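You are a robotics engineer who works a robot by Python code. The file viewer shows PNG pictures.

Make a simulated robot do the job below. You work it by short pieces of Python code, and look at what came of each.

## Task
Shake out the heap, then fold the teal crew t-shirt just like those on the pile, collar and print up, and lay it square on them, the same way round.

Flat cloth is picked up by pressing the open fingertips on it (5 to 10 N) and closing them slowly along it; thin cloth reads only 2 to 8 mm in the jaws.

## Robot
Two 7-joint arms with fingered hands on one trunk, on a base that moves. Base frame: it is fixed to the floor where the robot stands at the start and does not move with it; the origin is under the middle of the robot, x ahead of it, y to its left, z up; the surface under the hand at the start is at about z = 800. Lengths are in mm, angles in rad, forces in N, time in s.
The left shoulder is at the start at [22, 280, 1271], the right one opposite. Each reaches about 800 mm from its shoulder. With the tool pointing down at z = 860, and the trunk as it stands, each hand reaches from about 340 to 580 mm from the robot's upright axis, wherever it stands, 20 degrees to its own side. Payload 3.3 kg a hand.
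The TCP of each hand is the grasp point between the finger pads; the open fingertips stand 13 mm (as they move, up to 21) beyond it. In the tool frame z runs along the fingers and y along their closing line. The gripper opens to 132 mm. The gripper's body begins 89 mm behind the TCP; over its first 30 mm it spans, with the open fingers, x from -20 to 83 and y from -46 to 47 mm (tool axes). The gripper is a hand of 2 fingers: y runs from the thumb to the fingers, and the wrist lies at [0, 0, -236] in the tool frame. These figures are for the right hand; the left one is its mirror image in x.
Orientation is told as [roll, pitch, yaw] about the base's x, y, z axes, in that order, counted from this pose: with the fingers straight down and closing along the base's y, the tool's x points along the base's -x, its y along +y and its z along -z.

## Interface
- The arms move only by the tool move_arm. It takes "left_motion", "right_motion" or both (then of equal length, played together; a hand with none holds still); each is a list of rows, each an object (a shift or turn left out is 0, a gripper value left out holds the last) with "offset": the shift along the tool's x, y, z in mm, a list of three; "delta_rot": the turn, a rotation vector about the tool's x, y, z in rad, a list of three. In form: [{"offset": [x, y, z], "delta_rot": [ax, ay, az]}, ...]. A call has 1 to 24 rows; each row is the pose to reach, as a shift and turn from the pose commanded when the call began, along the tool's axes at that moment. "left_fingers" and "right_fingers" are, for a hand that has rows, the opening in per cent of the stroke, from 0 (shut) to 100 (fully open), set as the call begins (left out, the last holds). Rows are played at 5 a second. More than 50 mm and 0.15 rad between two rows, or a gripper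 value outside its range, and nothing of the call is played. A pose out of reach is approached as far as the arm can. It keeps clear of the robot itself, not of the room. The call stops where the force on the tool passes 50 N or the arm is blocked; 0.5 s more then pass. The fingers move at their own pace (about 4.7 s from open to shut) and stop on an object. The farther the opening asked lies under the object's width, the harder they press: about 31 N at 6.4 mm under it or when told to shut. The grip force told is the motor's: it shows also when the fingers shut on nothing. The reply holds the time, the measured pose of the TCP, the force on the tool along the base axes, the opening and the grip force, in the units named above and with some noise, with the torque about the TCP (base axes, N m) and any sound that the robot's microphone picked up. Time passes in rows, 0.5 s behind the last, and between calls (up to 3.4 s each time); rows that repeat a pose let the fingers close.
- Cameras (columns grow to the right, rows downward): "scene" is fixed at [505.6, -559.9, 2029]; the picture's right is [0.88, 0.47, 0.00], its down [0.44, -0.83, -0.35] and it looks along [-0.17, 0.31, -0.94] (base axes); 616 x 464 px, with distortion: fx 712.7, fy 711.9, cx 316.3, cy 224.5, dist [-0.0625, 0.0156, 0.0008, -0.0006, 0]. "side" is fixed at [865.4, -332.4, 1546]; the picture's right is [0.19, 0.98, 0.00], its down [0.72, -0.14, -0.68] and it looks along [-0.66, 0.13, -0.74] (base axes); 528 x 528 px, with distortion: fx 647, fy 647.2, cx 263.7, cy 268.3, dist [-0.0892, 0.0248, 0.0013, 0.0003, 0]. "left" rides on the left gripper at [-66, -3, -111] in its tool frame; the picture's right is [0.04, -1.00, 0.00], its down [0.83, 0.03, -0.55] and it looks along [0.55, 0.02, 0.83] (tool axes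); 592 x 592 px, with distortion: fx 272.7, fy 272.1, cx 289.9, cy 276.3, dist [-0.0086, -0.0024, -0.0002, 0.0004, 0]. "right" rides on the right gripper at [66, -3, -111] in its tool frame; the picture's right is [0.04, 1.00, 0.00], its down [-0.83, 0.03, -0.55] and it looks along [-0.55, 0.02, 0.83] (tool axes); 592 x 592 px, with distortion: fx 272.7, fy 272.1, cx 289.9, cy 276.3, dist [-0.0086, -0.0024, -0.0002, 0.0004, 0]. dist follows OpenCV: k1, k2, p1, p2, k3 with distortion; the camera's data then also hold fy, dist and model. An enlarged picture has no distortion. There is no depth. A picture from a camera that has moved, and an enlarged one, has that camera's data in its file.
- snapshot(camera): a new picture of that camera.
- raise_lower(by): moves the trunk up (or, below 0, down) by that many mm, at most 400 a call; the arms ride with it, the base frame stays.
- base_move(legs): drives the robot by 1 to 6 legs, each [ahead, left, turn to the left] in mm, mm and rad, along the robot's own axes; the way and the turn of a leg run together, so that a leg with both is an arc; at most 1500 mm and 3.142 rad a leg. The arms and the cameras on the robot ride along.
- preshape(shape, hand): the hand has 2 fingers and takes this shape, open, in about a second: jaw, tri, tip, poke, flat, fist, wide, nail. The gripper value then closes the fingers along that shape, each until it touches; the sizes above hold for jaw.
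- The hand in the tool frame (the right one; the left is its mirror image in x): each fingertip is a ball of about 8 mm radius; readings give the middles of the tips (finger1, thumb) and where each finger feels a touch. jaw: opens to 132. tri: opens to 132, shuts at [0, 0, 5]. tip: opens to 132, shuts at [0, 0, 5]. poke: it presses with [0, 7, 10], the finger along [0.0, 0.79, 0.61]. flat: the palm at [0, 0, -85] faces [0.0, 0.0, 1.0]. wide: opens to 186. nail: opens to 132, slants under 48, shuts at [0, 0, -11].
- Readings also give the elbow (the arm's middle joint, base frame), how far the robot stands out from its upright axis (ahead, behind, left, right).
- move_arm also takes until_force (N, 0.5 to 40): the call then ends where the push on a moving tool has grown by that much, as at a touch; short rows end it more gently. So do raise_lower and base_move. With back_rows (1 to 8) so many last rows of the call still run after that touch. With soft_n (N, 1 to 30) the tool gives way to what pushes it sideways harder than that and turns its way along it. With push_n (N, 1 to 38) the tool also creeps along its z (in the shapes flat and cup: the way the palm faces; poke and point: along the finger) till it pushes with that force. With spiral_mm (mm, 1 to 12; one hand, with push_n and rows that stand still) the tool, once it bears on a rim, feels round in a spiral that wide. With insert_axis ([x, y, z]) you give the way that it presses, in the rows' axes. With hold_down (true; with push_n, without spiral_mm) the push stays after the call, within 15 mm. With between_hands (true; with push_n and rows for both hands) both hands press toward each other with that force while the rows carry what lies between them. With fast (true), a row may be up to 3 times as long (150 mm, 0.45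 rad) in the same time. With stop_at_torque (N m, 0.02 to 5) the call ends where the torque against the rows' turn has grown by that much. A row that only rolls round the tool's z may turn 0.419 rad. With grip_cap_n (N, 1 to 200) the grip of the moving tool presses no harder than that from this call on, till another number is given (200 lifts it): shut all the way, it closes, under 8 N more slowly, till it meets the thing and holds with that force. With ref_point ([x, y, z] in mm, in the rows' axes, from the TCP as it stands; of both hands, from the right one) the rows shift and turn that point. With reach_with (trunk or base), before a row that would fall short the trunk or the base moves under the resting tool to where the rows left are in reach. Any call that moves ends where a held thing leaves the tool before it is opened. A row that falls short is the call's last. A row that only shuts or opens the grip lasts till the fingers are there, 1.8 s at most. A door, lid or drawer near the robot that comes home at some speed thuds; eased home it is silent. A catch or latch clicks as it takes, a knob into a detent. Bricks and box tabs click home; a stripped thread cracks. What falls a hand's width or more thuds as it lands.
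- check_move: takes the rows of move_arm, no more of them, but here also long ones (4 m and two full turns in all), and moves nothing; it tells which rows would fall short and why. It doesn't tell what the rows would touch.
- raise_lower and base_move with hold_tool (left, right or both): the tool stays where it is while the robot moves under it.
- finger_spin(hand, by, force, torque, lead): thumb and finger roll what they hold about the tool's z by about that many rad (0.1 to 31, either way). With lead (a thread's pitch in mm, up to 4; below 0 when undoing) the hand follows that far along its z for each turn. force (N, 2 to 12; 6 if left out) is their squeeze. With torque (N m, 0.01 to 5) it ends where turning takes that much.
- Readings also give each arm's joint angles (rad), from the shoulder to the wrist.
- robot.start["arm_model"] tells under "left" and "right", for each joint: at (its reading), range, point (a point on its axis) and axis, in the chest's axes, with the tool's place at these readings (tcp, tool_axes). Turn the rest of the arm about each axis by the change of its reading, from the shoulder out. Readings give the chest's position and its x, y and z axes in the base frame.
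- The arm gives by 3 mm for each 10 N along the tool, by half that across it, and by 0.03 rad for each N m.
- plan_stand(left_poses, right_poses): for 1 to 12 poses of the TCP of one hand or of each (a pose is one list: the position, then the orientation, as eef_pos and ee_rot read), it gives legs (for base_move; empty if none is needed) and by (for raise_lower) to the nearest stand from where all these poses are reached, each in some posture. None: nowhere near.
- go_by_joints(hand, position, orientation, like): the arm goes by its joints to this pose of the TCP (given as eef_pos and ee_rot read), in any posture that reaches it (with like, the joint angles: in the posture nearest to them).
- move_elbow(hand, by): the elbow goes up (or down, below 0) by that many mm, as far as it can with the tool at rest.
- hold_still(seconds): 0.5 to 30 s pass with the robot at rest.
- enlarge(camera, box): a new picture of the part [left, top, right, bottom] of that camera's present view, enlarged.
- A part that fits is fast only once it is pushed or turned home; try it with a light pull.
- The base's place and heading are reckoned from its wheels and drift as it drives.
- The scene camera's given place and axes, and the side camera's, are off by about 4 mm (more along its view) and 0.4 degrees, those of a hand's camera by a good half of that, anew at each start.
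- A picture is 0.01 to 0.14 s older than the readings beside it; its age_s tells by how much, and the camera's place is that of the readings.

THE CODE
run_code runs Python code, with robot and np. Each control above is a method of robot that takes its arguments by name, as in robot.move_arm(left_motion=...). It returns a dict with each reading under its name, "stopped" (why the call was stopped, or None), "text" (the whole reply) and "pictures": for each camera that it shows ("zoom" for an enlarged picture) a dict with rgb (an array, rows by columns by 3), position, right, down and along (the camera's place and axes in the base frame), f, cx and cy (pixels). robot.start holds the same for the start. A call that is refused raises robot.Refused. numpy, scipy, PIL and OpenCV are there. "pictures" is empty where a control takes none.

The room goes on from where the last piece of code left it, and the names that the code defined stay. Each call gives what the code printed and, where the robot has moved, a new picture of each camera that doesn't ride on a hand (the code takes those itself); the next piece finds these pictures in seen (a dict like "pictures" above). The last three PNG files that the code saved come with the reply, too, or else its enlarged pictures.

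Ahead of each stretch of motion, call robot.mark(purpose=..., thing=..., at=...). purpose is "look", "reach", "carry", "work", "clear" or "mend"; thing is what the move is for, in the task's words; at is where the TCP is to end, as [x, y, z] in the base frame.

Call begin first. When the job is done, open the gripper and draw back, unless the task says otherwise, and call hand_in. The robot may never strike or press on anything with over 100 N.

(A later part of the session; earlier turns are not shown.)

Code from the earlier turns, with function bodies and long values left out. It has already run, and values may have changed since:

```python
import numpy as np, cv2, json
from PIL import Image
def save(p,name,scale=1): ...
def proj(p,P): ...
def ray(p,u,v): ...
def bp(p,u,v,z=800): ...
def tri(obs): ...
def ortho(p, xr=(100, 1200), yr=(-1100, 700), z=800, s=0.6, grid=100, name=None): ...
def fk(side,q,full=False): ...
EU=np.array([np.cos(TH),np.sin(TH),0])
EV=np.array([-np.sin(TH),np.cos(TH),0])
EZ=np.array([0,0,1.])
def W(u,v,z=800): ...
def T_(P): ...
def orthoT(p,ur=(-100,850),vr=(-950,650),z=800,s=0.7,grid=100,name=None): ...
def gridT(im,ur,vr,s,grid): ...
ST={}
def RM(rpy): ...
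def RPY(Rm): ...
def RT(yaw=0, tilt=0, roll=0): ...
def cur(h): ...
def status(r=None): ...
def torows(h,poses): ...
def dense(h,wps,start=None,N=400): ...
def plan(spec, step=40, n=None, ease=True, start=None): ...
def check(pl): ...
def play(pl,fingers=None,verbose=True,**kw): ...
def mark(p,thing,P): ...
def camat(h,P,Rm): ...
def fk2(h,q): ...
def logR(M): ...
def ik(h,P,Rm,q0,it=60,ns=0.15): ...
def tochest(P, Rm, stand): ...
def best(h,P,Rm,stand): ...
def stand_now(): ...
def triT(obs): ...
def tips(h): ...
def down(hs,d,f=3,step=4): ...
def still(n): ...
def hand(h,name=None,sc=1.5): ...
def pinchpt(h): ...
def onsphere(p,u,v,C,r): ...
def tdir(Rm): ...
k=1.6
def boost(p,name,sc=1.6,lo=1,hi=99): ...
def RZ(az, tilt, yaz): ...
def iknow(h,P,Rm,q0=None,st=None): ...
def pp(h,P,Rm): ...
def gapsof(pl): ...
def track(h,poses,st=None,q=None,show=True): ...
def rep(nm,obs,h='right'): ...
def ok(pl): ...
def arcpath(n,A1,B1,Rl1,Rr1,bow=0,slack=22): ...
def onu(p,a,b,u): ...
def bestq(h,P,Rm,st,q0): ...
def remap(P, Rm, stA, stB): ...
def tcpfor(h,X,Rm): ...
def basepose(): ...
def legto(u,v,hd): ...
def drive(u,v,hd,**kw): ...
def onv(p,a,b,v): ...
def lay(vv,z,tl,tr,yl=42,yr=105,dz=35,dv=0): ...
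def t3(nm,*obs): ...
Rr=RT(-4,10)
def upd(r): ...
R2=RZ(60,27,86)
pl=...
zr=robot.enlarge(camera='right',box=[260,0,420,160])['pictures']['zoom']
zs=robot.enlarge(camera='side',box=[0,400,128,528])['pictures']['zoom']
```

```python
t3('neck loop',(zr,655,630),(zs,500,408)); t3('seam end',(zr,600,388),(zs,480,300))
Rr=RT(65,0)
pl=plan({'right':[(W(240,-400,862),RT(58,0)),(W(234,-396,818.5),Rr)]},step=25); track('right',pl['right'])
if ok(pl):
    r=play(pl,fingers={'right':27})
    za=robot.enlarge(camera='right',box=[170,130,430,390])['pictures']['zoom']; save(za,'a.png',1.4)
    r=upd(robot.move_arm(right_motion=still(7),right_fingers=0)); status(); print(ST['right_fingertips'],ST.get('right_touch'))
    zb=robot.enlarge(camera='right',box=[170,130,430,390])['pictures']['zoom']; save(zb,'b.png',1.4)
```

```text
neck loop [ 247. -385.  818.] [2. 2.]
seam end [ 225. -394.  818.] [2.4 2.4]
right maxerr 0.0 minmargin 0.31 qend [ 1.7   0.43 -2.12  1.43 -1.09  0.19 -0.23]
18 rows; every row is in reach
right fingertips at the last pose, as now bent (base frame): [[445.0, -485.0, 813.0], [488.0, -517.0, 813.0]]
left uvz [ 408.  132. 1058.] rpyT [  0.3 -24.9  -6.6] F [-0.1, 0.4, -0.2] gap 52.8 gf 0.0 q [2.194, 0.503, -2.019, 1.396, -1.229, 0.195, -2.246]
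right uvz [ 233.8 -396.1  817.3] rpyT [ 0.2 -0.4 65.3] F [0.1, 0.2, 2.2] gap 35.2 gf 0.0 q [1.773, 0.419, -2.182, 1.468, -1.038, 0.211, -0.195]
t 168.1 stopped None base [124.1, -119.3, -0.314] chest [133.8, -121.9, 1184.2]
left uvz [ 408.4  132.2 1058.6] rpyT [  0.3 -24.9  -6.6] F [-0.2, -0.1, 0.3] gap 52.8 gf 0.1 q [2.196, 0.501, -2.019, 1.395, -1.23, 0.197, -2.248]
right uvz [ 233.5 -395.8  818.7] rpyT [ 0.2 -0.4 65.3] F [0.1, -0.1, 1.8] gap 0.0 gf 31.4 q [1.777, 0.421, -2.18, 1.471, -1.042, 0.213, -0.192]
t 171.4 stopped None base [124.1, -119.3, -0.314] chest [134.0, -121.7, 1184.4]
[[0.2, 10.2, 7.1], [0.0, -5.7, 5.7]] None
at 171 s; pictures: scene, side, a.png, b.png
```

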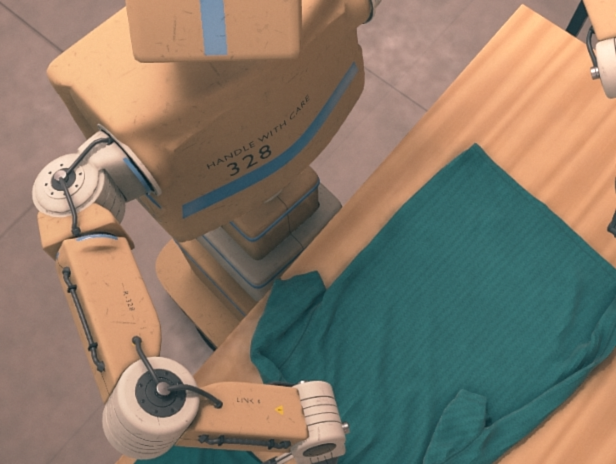

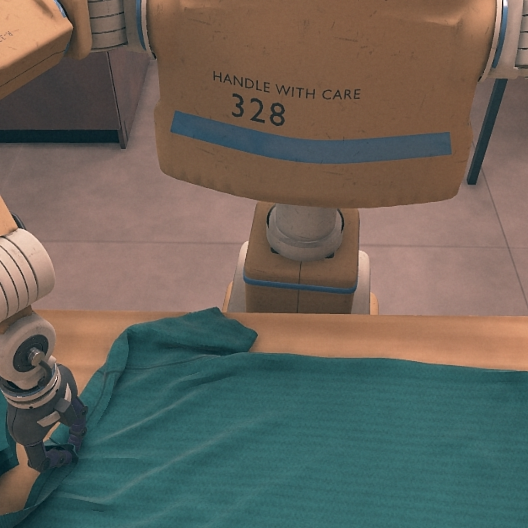

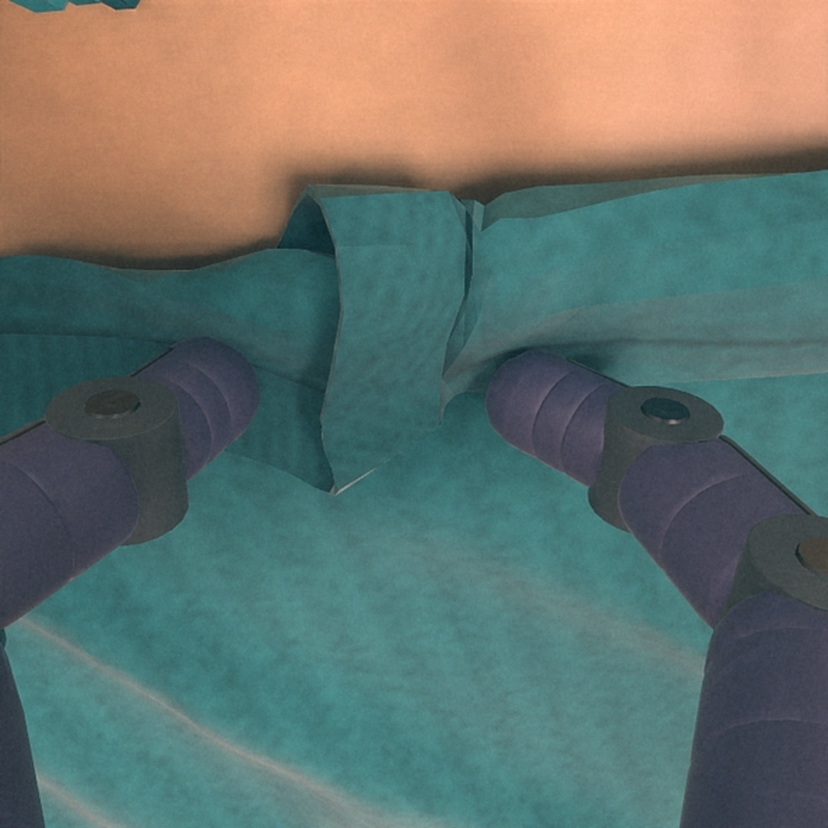

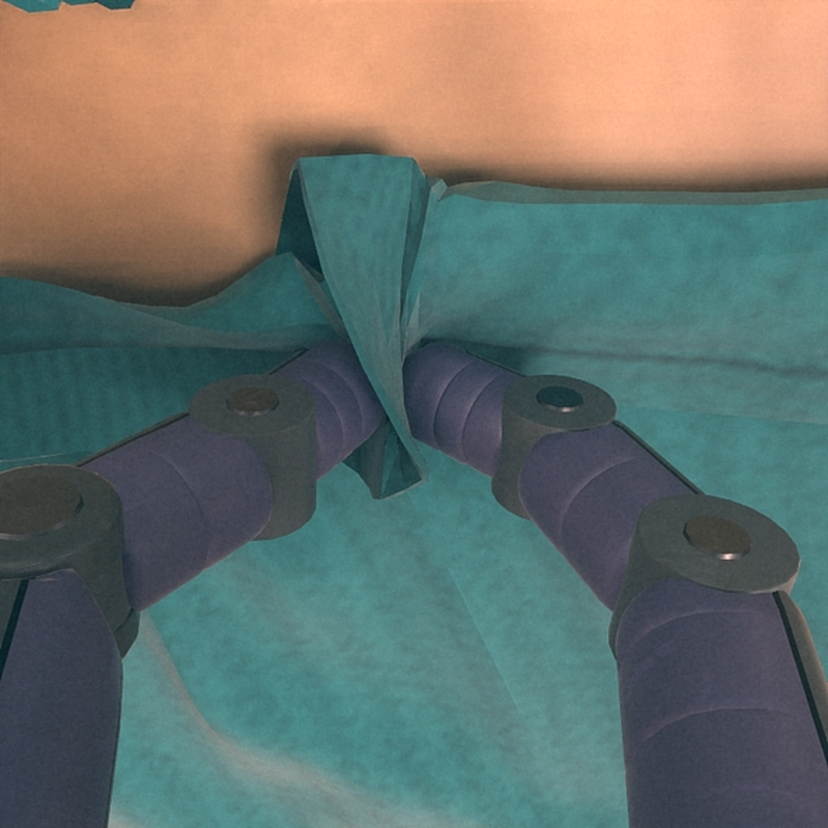

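```python
pl=plan({'right':[(W(231,-402,835),RT(68,5)),(W(224,-422,850),RT(72,15))]},step=12)
if ok(pl):
    mark('work','turn the collar of the teal t-shirt flat',W(212,-455,840))
    r=play(pl); pr6=hand('right','r.png'); zs=robot.enlarge(camera='side',box=[0,300,228,528])['pictures']['zoom']; save(zs,'c.png',1.6)
```

```text
9 rows; every row is in reach
right fingertips at the last pose, as now bent (base frame): [[444.0, -518.0, 843.0], [458.0, -526.0, 844.0]]
left uvz [ 408.3  131.5 1058.7] rpyT [  0.3 -24.9  -6.6] F [-0.1, -0.3, 0.1] gap 52.8 gf 0.2 q [2.196, 0.501, -2.019, 1.393, -1.23, 0.197, -2.248]
right uvz [ 223.7 -422.1  849.3] rpyT [ -0.1 -14.7  71.8] F [-0.1, 0.3, -0.2] gap 0.0 gf 31.2 q [1.843, 0.742, -2.154, 1.632, -0.908, 0.265, -0.447]
t 173.5 stopped None base [124.1, -119.3, -0.314] chest [133.7, -122.4, 1184.4]
at 174 s; pictures: scene, side, r.png, c.png
```

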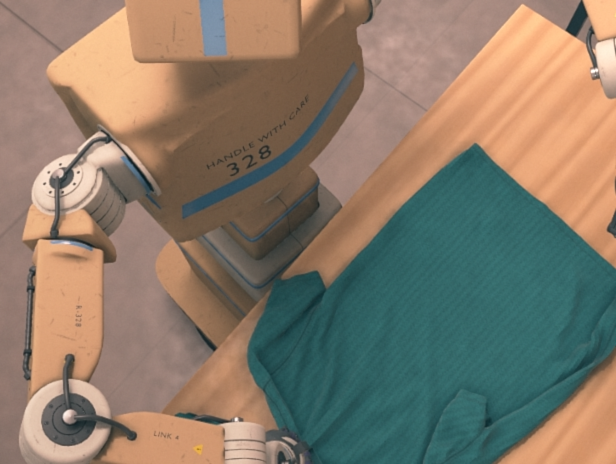

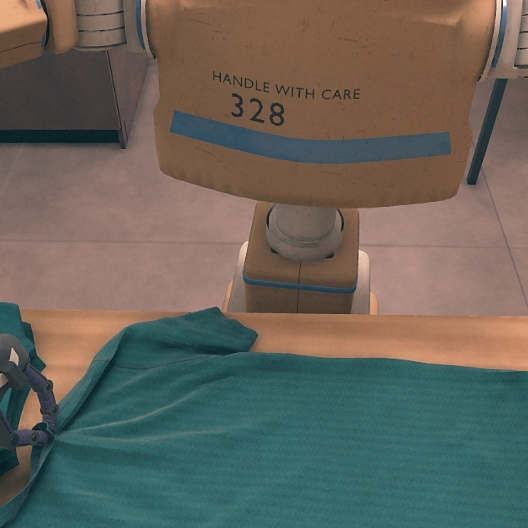

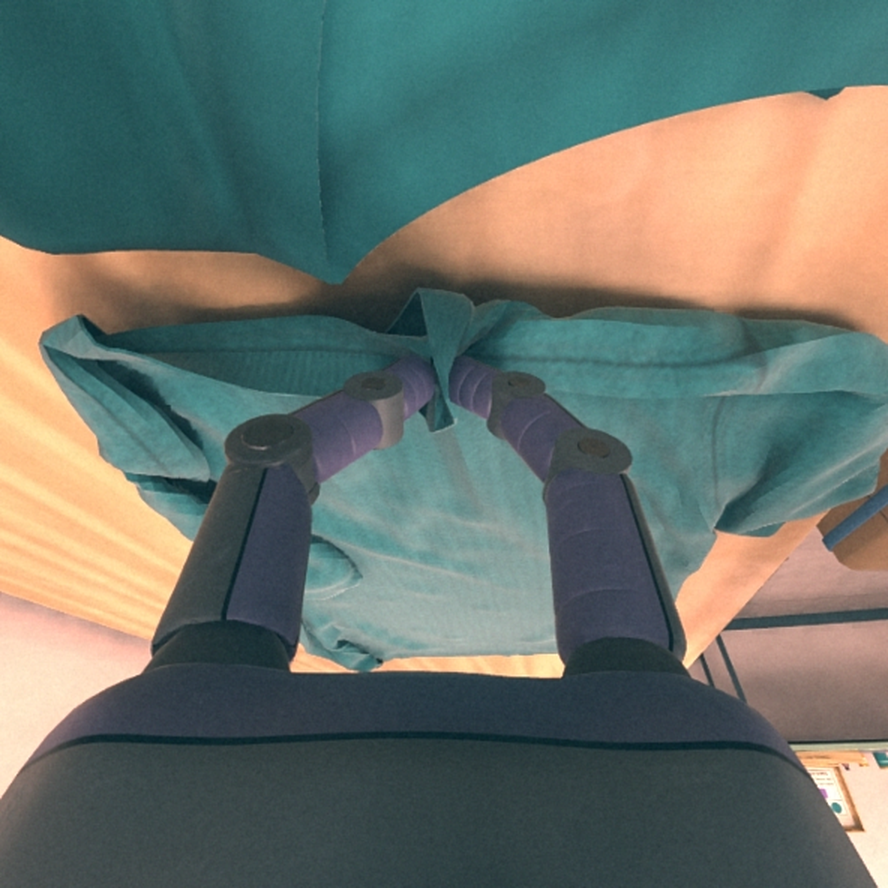

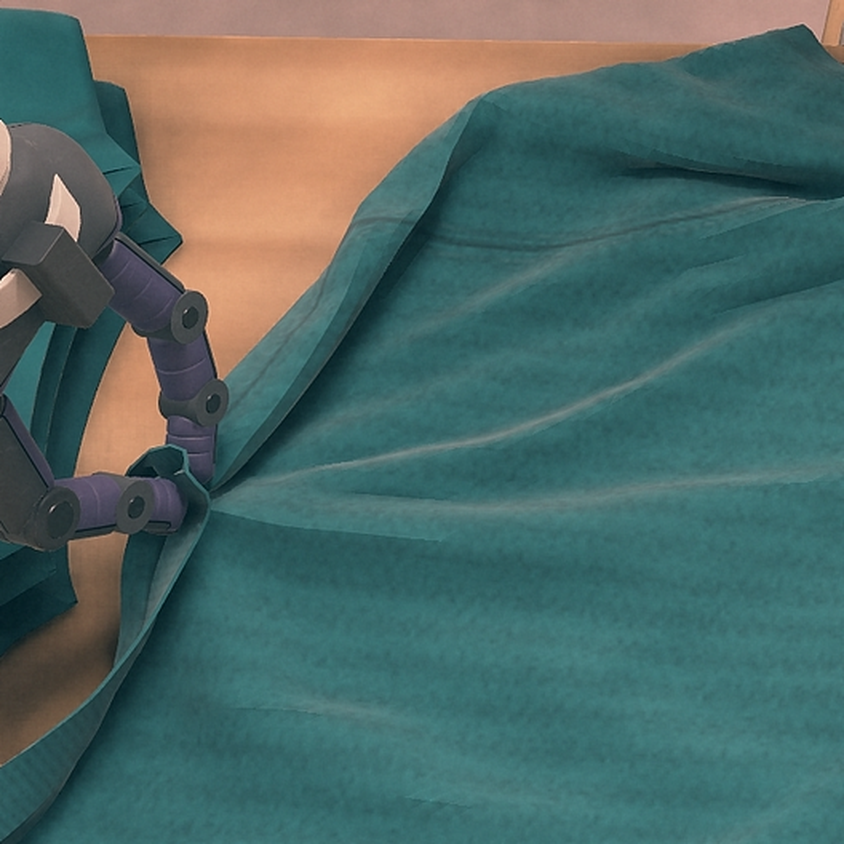

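```python
SH=(-205,220,-22,1184); now=stand_now()
RLg=RT(-38,40); RRg=RT(42,22)
g={'left':(W(492,168,818),RLg),'right':(W(120,226,812),RRg)}
pre={h:(g[h][0]+EZ*85-0*EU,g[h][1]) for h in g}
e={h:remap(*pre[h],SH,now) for h in pre}
P,Rm=cur('right')
pl=plan({'right':[(P+EZ*55+EV*15,Rm),e['right']],'left':[e['left']]},step=36)
qs={h:track(h,pl[h])[0] for h in pl}; good=ok(pl)
def seg(nm,a,b,st):
    p_=plan({h:[b[h]] for h in b},start=a); print(nm)
    for h in p_: qs[h]=track(h,p_[h],st,qs[h])[0]
seg('down',pre,g,SH)
def hold(dv,z,tl,tr,st,ul=500,ur=62): return {'left':(W(ul,st[1]+dv,z),RZ(-25,tl,62)),'right':(W(ur,st[1]+dv,z),RZ(55,tr,120))}
SU=SH[:3]+(1467,)
seg('lift1',g,hold(-80,1240,58,48,SH),SH)
seg('stroke',hold(-80,1523,58,48,SU),hold(70,1260,52,40,SU),SU)
seg('final',hold(70,977,52,40,SH),hold(70,822,45,35,SH),SH)
```

```text
right maxerr 0.0 minmargin 0.10 qend [ 1.78 -0.3  -1.8   1.61 -1.   -0.09  0.81]
left maxerr 0.0 minmargin 0.35 qend [ 1.66  0.3  -2.1   0.96 -0.57  0.02 -2.6 ]
17 rows; every row is in reach
left fingertips at the last pose, as now bent (base frame): [[854.0, -98.0, 900.0], [816.0, -155.0, 900.0]]
right fingertips at the last pose, as now bent (base frame): [[452.0, -85.0, 892.0], [463.0, -97.0, 893.0]]
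down
left maxerr 0.0 minmargin 0.37 qend [ 1.45  0.22 -2.16  0.75 -0.41  0.04 -2.63]
right maxerr 0.0 minmargin 0.10 qend [ 1.42 -0.29 -1.79  1.46 -1.05 -0.34  0.55]
lift1
left maxerr 0.0 minmargin 0.38 qend [ 2.21  0.15 -2.02  0.89 -0.92  0.04 -2.44]
right maxerr 0.0 minmargin 0.14 qend [ 2.35  0.51 -1.4   2.04 -0.82  0.44  1.39]
stroke
left maxerr 0.0 minmargin 0.38 qend [ 1.79  0.78 -2.    1.55 -0.59 -0.42 -2.62]
right maxerr 0.0 minmargin 0.19 qend [ 1.89 -0.21 -1.68  2.01 -0.83 -0.34  1.41]
final
left maxerr 0.0 minmargin 0.34 qend [ 1.49  0.61 -2.12  1.22 -0.33 -0.32 -2.66]
right maxerr 0.0 minmargin 0.17 qend [ 1.18 -0.2  -1.7   1.72 -0.95 -0.65  0.8 ]
at 174 s; pictures: scene, side
```

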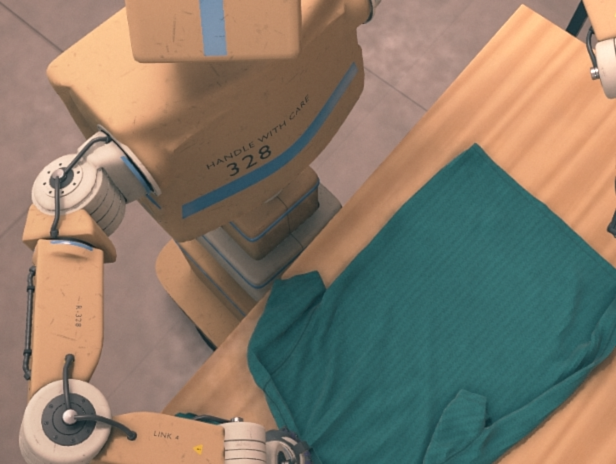

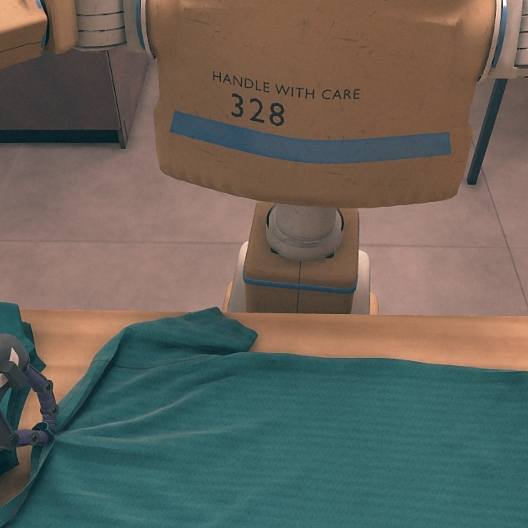

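```python
zl0=robot.enlarge(camera='left',box=[220,120,380,240])['pictures']['zoom']
mark('clear','collar of the teal t-shirt',P+EZ*70)
r=play({'right':[(P,Rm)]*4+[(P+EZ*z+EV*z*.25,Rm) for z in(10,30,55,70)]},fingers={'right':36})
pr6=hand('right','r.png'); zs=robot.enlarge(camera='side',box=[0,300,228,528])['pictures']['zoom']; save(zs,'c.png',1.6); save(zl0,'l.png',1.6)
```

```text
left uvz [ 408.4  131.7 1058.6] rpyT [  0.3 -24.9  -6.6] F [0.0, -0.2, 0.1] gap 52.8 gf 0.0 q [2.196, 0.499, -2.019, 1.393, -1.23, 0.197, -2.248]
right uvz [ 224.5 -404.5  919.3] rpyT [ -0.2 -14.7  71.8] F [0.1, 0.1, -0.1] gap 48.0 gf 0.1 q [1.993, 0.733, -2.079, 1.7, -1.047, 0.351, -0.361]
t 176.6 stopped None base [124.1, -119.3, -0.314] chest [133.7, -122.2, 1184.4]
at 177 s; pictures: scene, side, r.png, c.png, l.png
```

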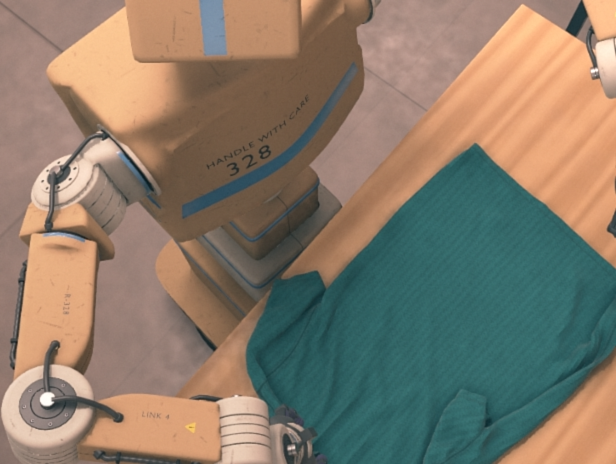

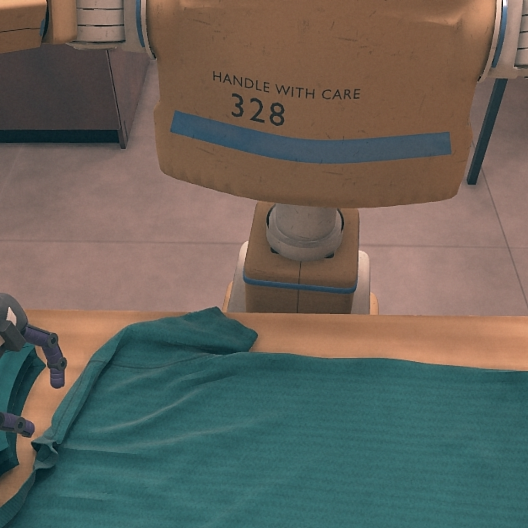

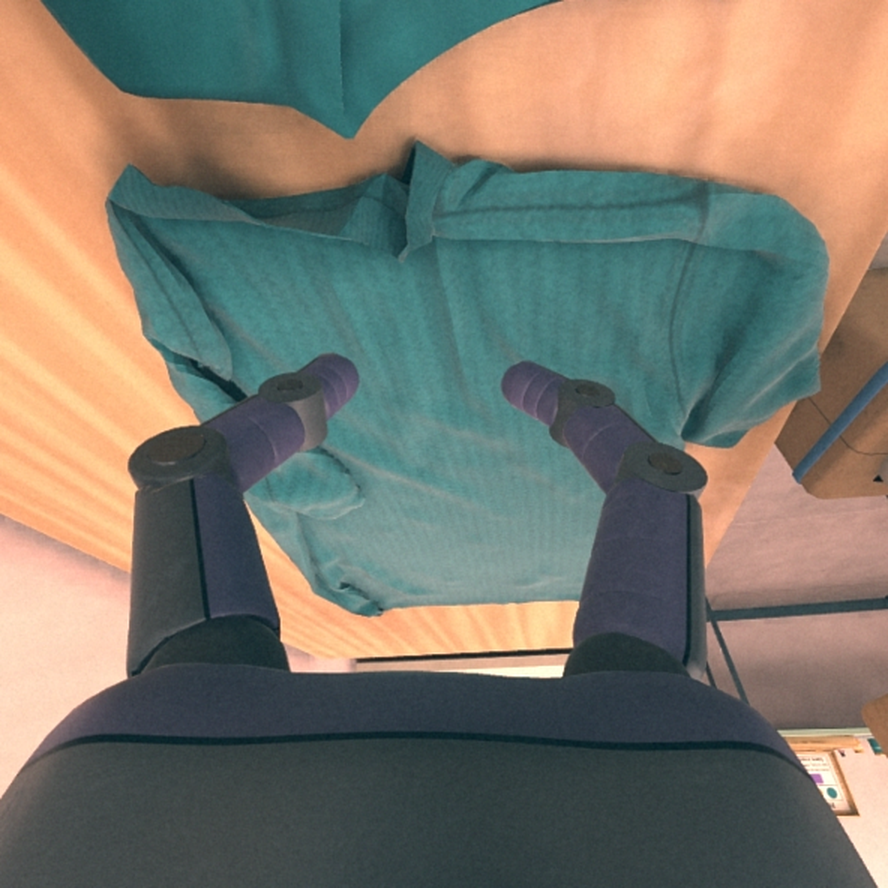

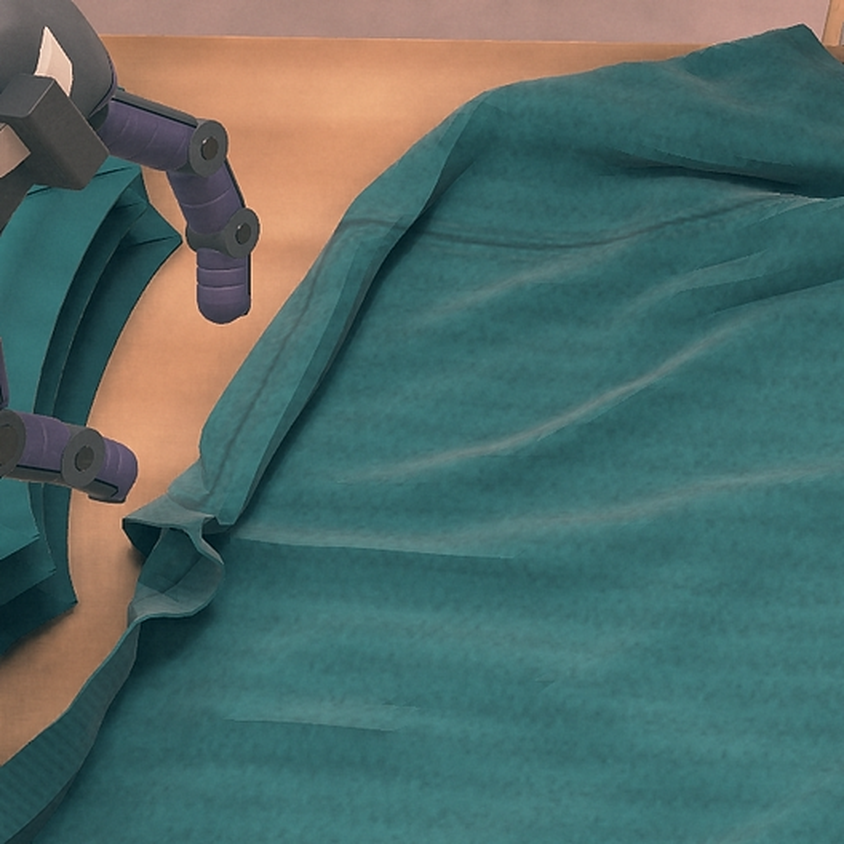

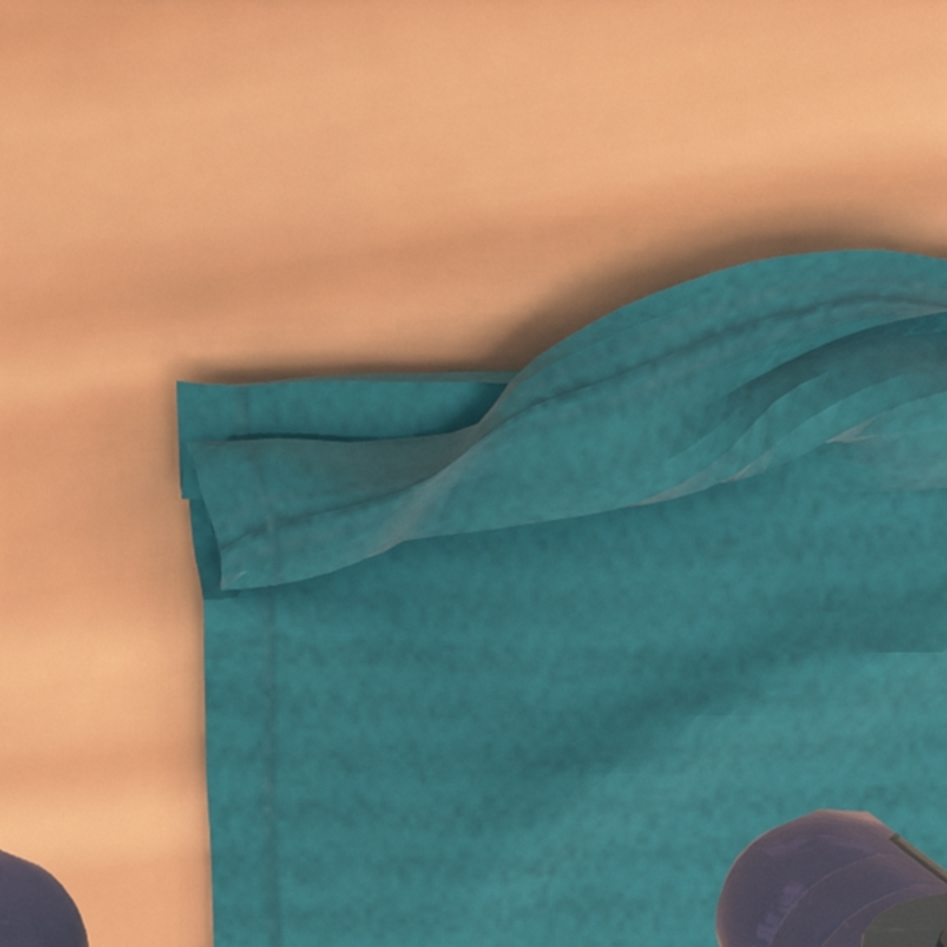

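```python
pl=plan({'right':[e['right']],'left':[e['left']]},step=40)
if ok(pl):
    mark('mend','hem corners of the teal t-shirt, to hang the collar flat',g['right'][0])
    r=play(pl,fingers={'left':33,'right':33})
    drive(*SH[:3]); status()
    zl1=robot.enlarge(camera='left',box=[130,60,450,380])['pictures']['zoom']; save(zl1,'l.png',1.6)
    zr1=robot.enlarge(camera='right',box=[130,60,450,380])['pictures']['zoom']
    a=orthoT(zl1,(430,560),(110,240),z=810,s=4.5,grid=20); b=orthoT(zr1,(60,190),(160,290),z=802,s=4.5,grid=20)
    Image.fromarray(np.hstack([a,b])).save('a.png'); hand('right','r.png')
```

```text
12 rows; every row is in reach
left fingertips at the last pose, as now bent (base frame): [[854.0, -98.0, 900.0], [816.0, -155.0, 900.0]]
right fingertips at the last pose, as now bent (base frame): [[434.0, -71.0, 894.0], [481.0, -115.0, 894.0]]
left uvz [517.5  46.3 903.1] rpyT [  0.2 -40.1 -22.5] F [-0.5, 0.4, 0.2] gap 42.9 gf 0.0 q [1.703, 0.323, -2.107, 1.005, -0.565, -0.005, -2.588]
right uvz [142.3  -0.  898.7] rpyT [ -0. -22.  58.] F [-0.1, 0.0, 0.3] gap 43.5 gf 0.0 q [1.682, -0.281, -1.656, 1.593, -1.178, -0.188, 0.735]
t 180.6 stopped None base [124.1, -119.3, -0.314] chest [134.4, -120.4, 1186.3]
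base [-206.2  216.   -22.1] None
left uvz [498.6 158.8 903.2] rpyT [  0.1 -40.1 -38.1] F [-0.1, 0.2, 0.2] gap 42.9 gf 0.0 q [1.703, 0.325, -2.107, 1.007, -0.565, -0.005, -2.588]
right uvz [124.5 215.2 898.2] rpyT [ -0.1 -22.   42.4] F [0.0, -0.1, -0.1] gap 43.5 gf 0.0 q [1.682, -0.283, -1.656, 1.593, -1.178, -0.19, 0.735]
t 183.2 stopped None base [158.6, 187.8, -0.589] chest [165.5, 181.9, 1186.3]
at 183 s; pictures: scene, side, l.png, a.png, r.png
```

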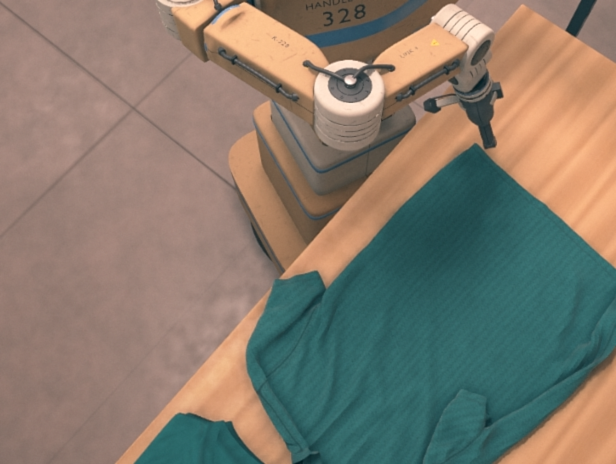

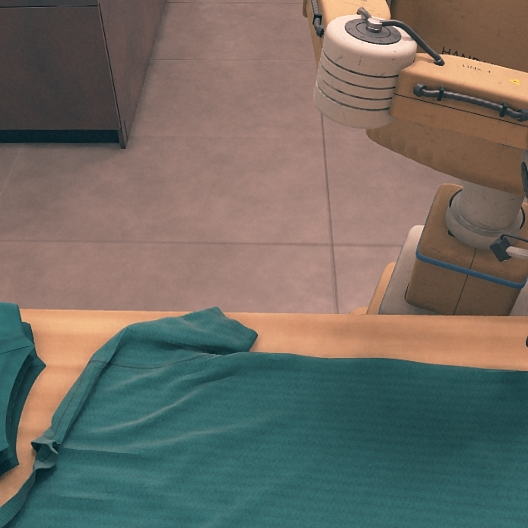

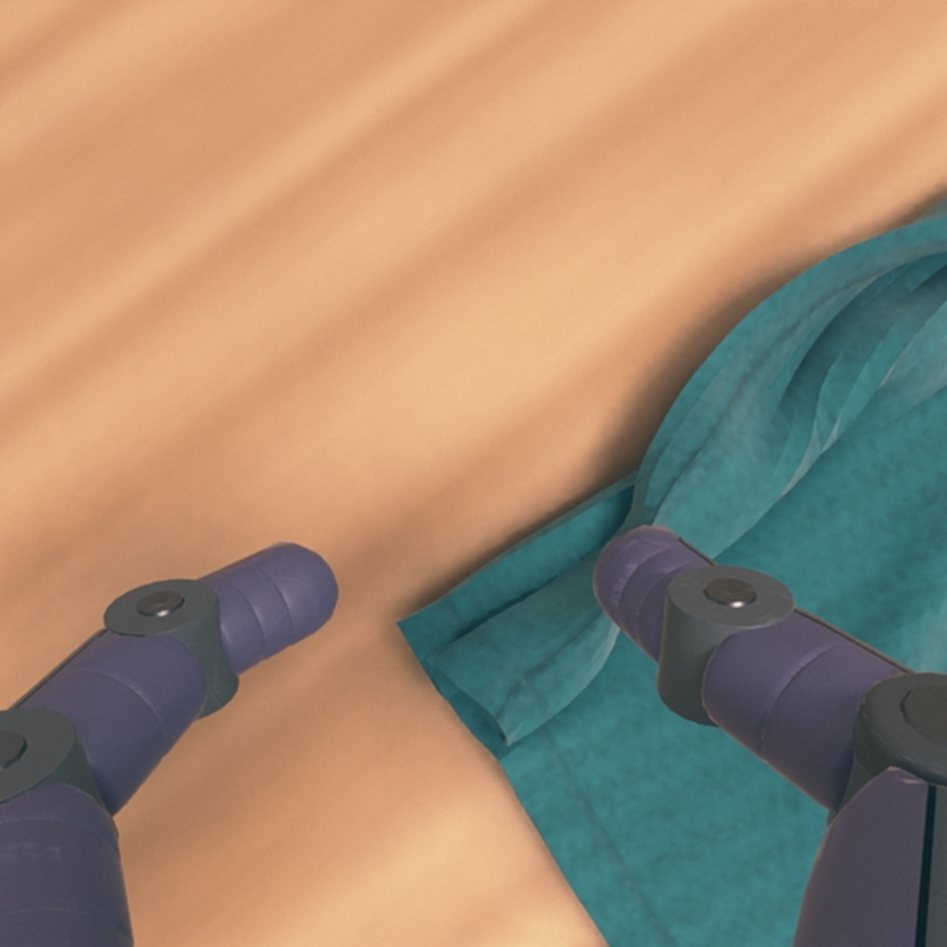

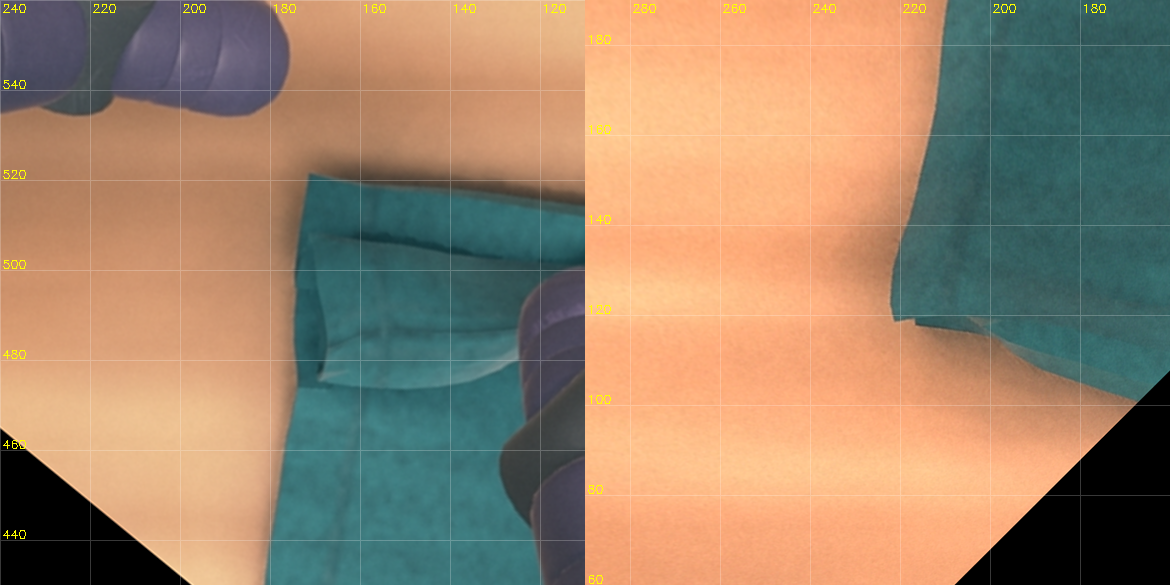

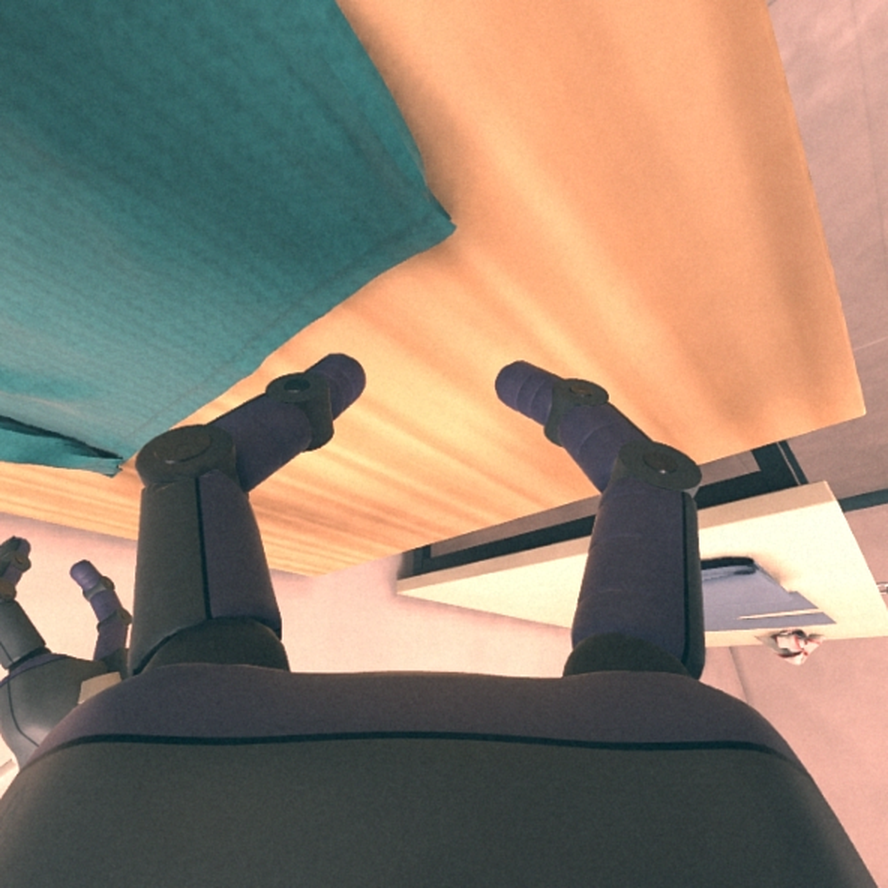

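```python
d=bp(zl1,500/k,762/k,803)-bp(zl0,204/k,600/k,803); print('drift',d.round(1))
z0=dict(zl0); z0['position']=zl0['position']+d
t3('outer',(z0,190,443),(zl1,428,658)); t3('inner',(z0,222,588),(zl1,507,743)); t3('foldcorner',(z0,177,381),(zl1,398,623)); t3('seam',(z0,270,520),(zl1,513,686))
prr=hand('right'); 
for z in(802,808,814): print(z,T_(bp(prr,456/1.5,228/1.5,z)).round(0),T_(bp(seen['scene'],476,144,z)).round(0),T_(bp(zl1,513/k,686/k,z+4)).round(0))
print('table corner',T_(bp(prr,865/1.5,412/1.5)).round(0),T_(bp(prr,768/1.5,0)).round(0))
```

```text
drift [-2.2 -2.4  0. ]
outer [509. 171. 802.] [0.4 0.4]
inner [476. 169. 801.] [0.4 0.4]
foldcorner [521. 171. 806.] [0.4 0.4]
seam [488. 157. 803.] [1. 1.]
802 [120. 222. 802.] [121. 230. 802.] [487. 158. 806.]
808 [117. 219. 808.] [122. 227. 808.] [487. 158. 812.]
814 [115. 216. 814.] [123. 223. 814.] [487. 158. 818.]
table corner [  4. 540. 800.] [  2. 235. 800.]
at 183 s; pictures: none, as the robot has not moved
```

```python
def tipat(u,v,z,Rm): return (W(u,v,z)-Rm[:,2]*5,Rm)
gl=tipat(490,158,812.5,RLg); gr=tipat(127,207,808.5,RRg)
pl=plan({'left':[(gl[0]+EZ*20,RLg),gl],'right':[(gr[0]+EZ*20,RRg),gr]},step=14)
if ok(pl):
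    r=play(pl,fingers={'left':39,'right':35}); print(tips('left'),tips('right'),ST.get('left_touch'),ST.get('right_touch'))
    za=robot.enlarge(camera='left',box=[170,130,430,390])['pictures']['zoom']; save(za,'a.png',1.3)
    zb=robot.enlarge(camera='right',box=[170,130,430,390])['pictures']['zoom']; save(zb,'b.png',1.3)
```

```text
8 rows; every row is in reach
left fingertips at the last pose, as now bent (base frame): [[850.0, 9.0, 813.0], [805.0, -29.0, 813.0]]
right fingertips at the last pose, as now bent (base frame): [[468.0, 137.0, 809.0], [498.0, 86.0, 809.0]]
left uvz [487.6 159.6 816.6] rpyT [  0.2 -40.1 -38.1] F [-0.3, 0.2, 0.3] gap 51.2 gf 0.0 q [1.51, 0.281, -2.143, 0.902, -0.41, -0.056, -2.623]
right uvz [125.9 205.6 814.7] rpyT [ -0.2 -22.1  42. ] F [0.8, -0.4, 5.0] gap 47.0 gf 0.1 q [1.492, -0.271, -1.826, 1.51, -1.023, -0.326, 0.6]
t 186.0 stopped None base [158.7, 187.6, -0.589] chest [165.1, 181.2, 1186.4]
[[511.2 183.3 812.8]
 [469.2 130.8 812.8]] [[106.2 229.9 810.2]
 [148.6 183.7 810.4]] None [[4.9, 31.0, 13.8], None]
at 186 s; pictures: scene, side, a.png, b.png
```

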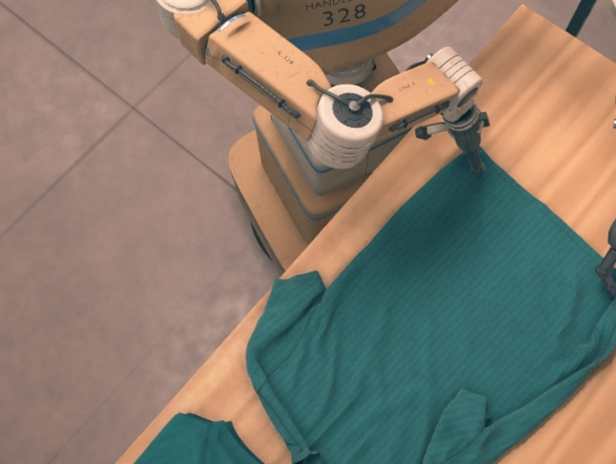

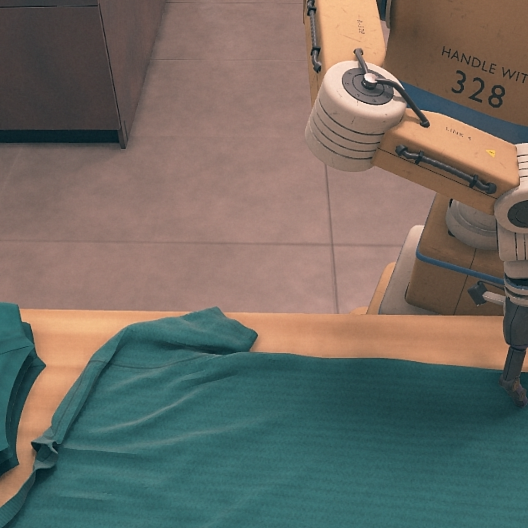

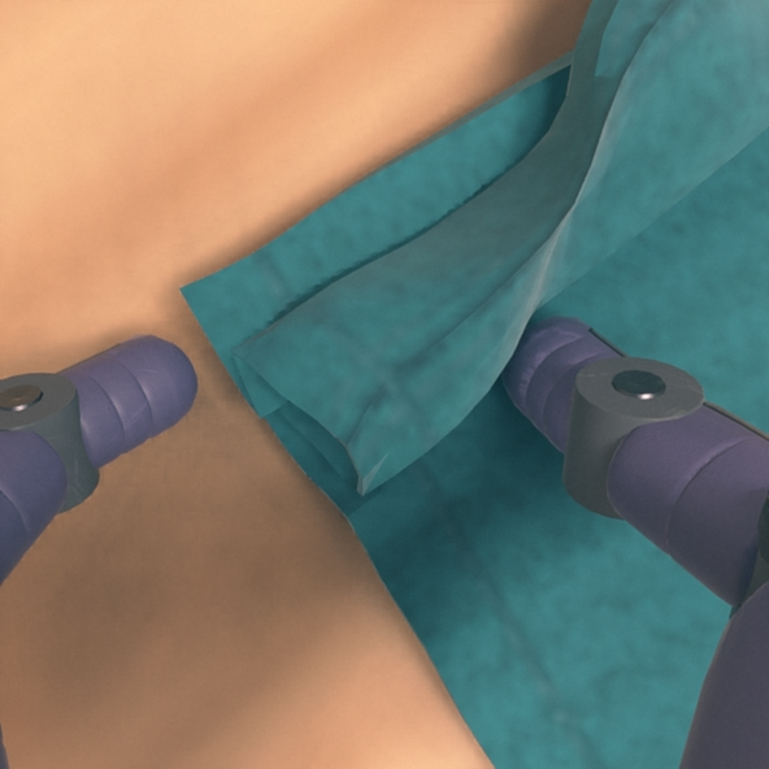

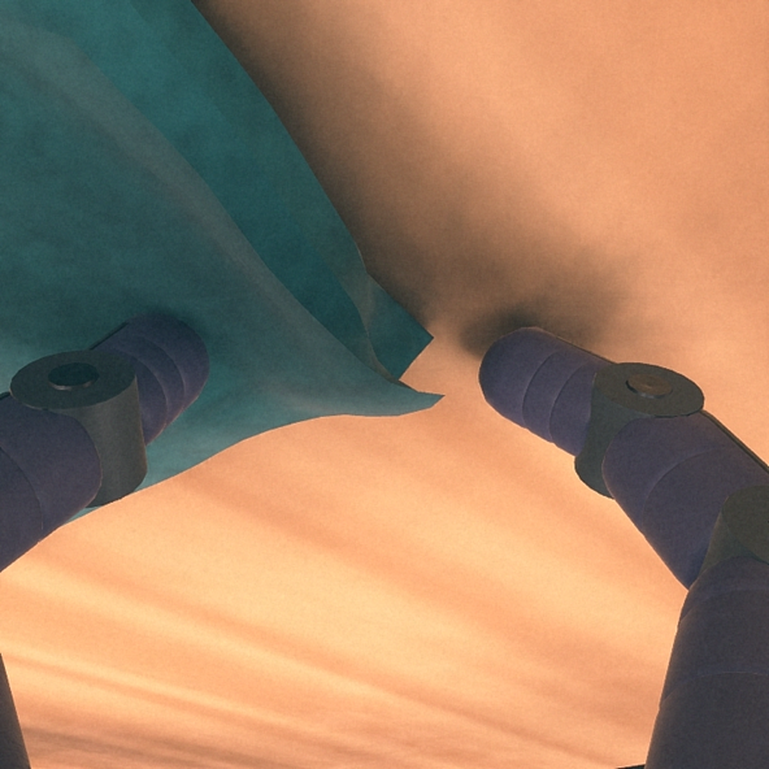

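```python
Pl,Rl=cur('left'); Pr,Rr=cur('right')
r=play({'left':[(Pl+EZ*min(i,6)*0.15,Rl) for i in range(10)],'right':[(Pr+EZ*min(i,6)*0.15,Rr) for i in range(10)]},fingers={'left':0,'right':0})
print(ST['left_fingertips'],ST['right_fingertips'])
za=robot.enlarge(camera='left',box=[170,130,430,390])['pictures']['zoom']
zb=robot.enlarge(camera='right',box=[170,130,430,390])['pictures']['zoom']
Image.fromarray(np.hstack([za['rgb'],zb['rgb']])).save('a.png')
mark('mend','teal t-shirt, lifted by its hem corners',W(62,140,1520))
pl=plan({'left':[(W(490,158,900),RZ(-35,44,54))],'right':[(W(108,195,900),RZ(45,27,130))]},step=18); print(gapsof(pl))
if ok(pl):
    r=play(pl); hand('left','l.png'); hand('right','r.png')
```

```text
left uvz [486.8 159.9 817.9] rpyT [  0.2 -40.1 -38.2] F [0.0, 0.3, 0.4] gap 0.0 gf 30.9 q [1.515, 0.288, -2.142, 0.916, -0.412, -0.065, -2.621]
right uvz [125.7 204.9 814.4] rpyT [  0.  -21.9  41.9] F [0.7, -0.5, 0.7] gap 4.5 gf 31.4 q [1.492, -0.269, -1.826, 1.51, -1.025, -0.321, 0.599]
t 190.3 stopped None base [158.6, 187.6, -0.589] chest [165.3, 181.1, 1186.3]
[[0.4, 11.2, 8.0], [-0.4, -4.3, 5.5]] [[0.5, -0.6, 2.4], [-0.1, -12.6, 2.5]]
[366, 370, 374, 378, 382, 384]
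6 rows; every row is in reach
left fingertips at the last pose, as now bent (base frame): [[840.0, -6.0, 895.0], [829.0, -16.0, 896.0]]
right fingertips at the last pose, as now bent (base frame): [[464.0, 104.0, 897.0], [469.0, 93.0, 896.0]]
left uvz [490.2 157.7 900.3] rpyT [  1.1 -43.5 -36.8] F [-0.4, 0.4, 0.1] gap 0.0 gf 31.4 q [1.702, 0.375, -2.094, 1.157, -0.532, -0.171, -2.543]
right uvz [107.8 194.6 899.2] rpyT [  2.8 -26.8  39. ] F [0.2, -0.1, -0.1] gap 4.2 gf 31.2 q [1.649, -0.131, -1.649, 1.833, -1.134, -0.307, 0.836]
t 192.0 stopped None base [158.6, 187.6, -0.589] chest [165.3, 180.9, 1184.2]
at 193 s; pictures: scene, side, a.png, l.png, r.png
```

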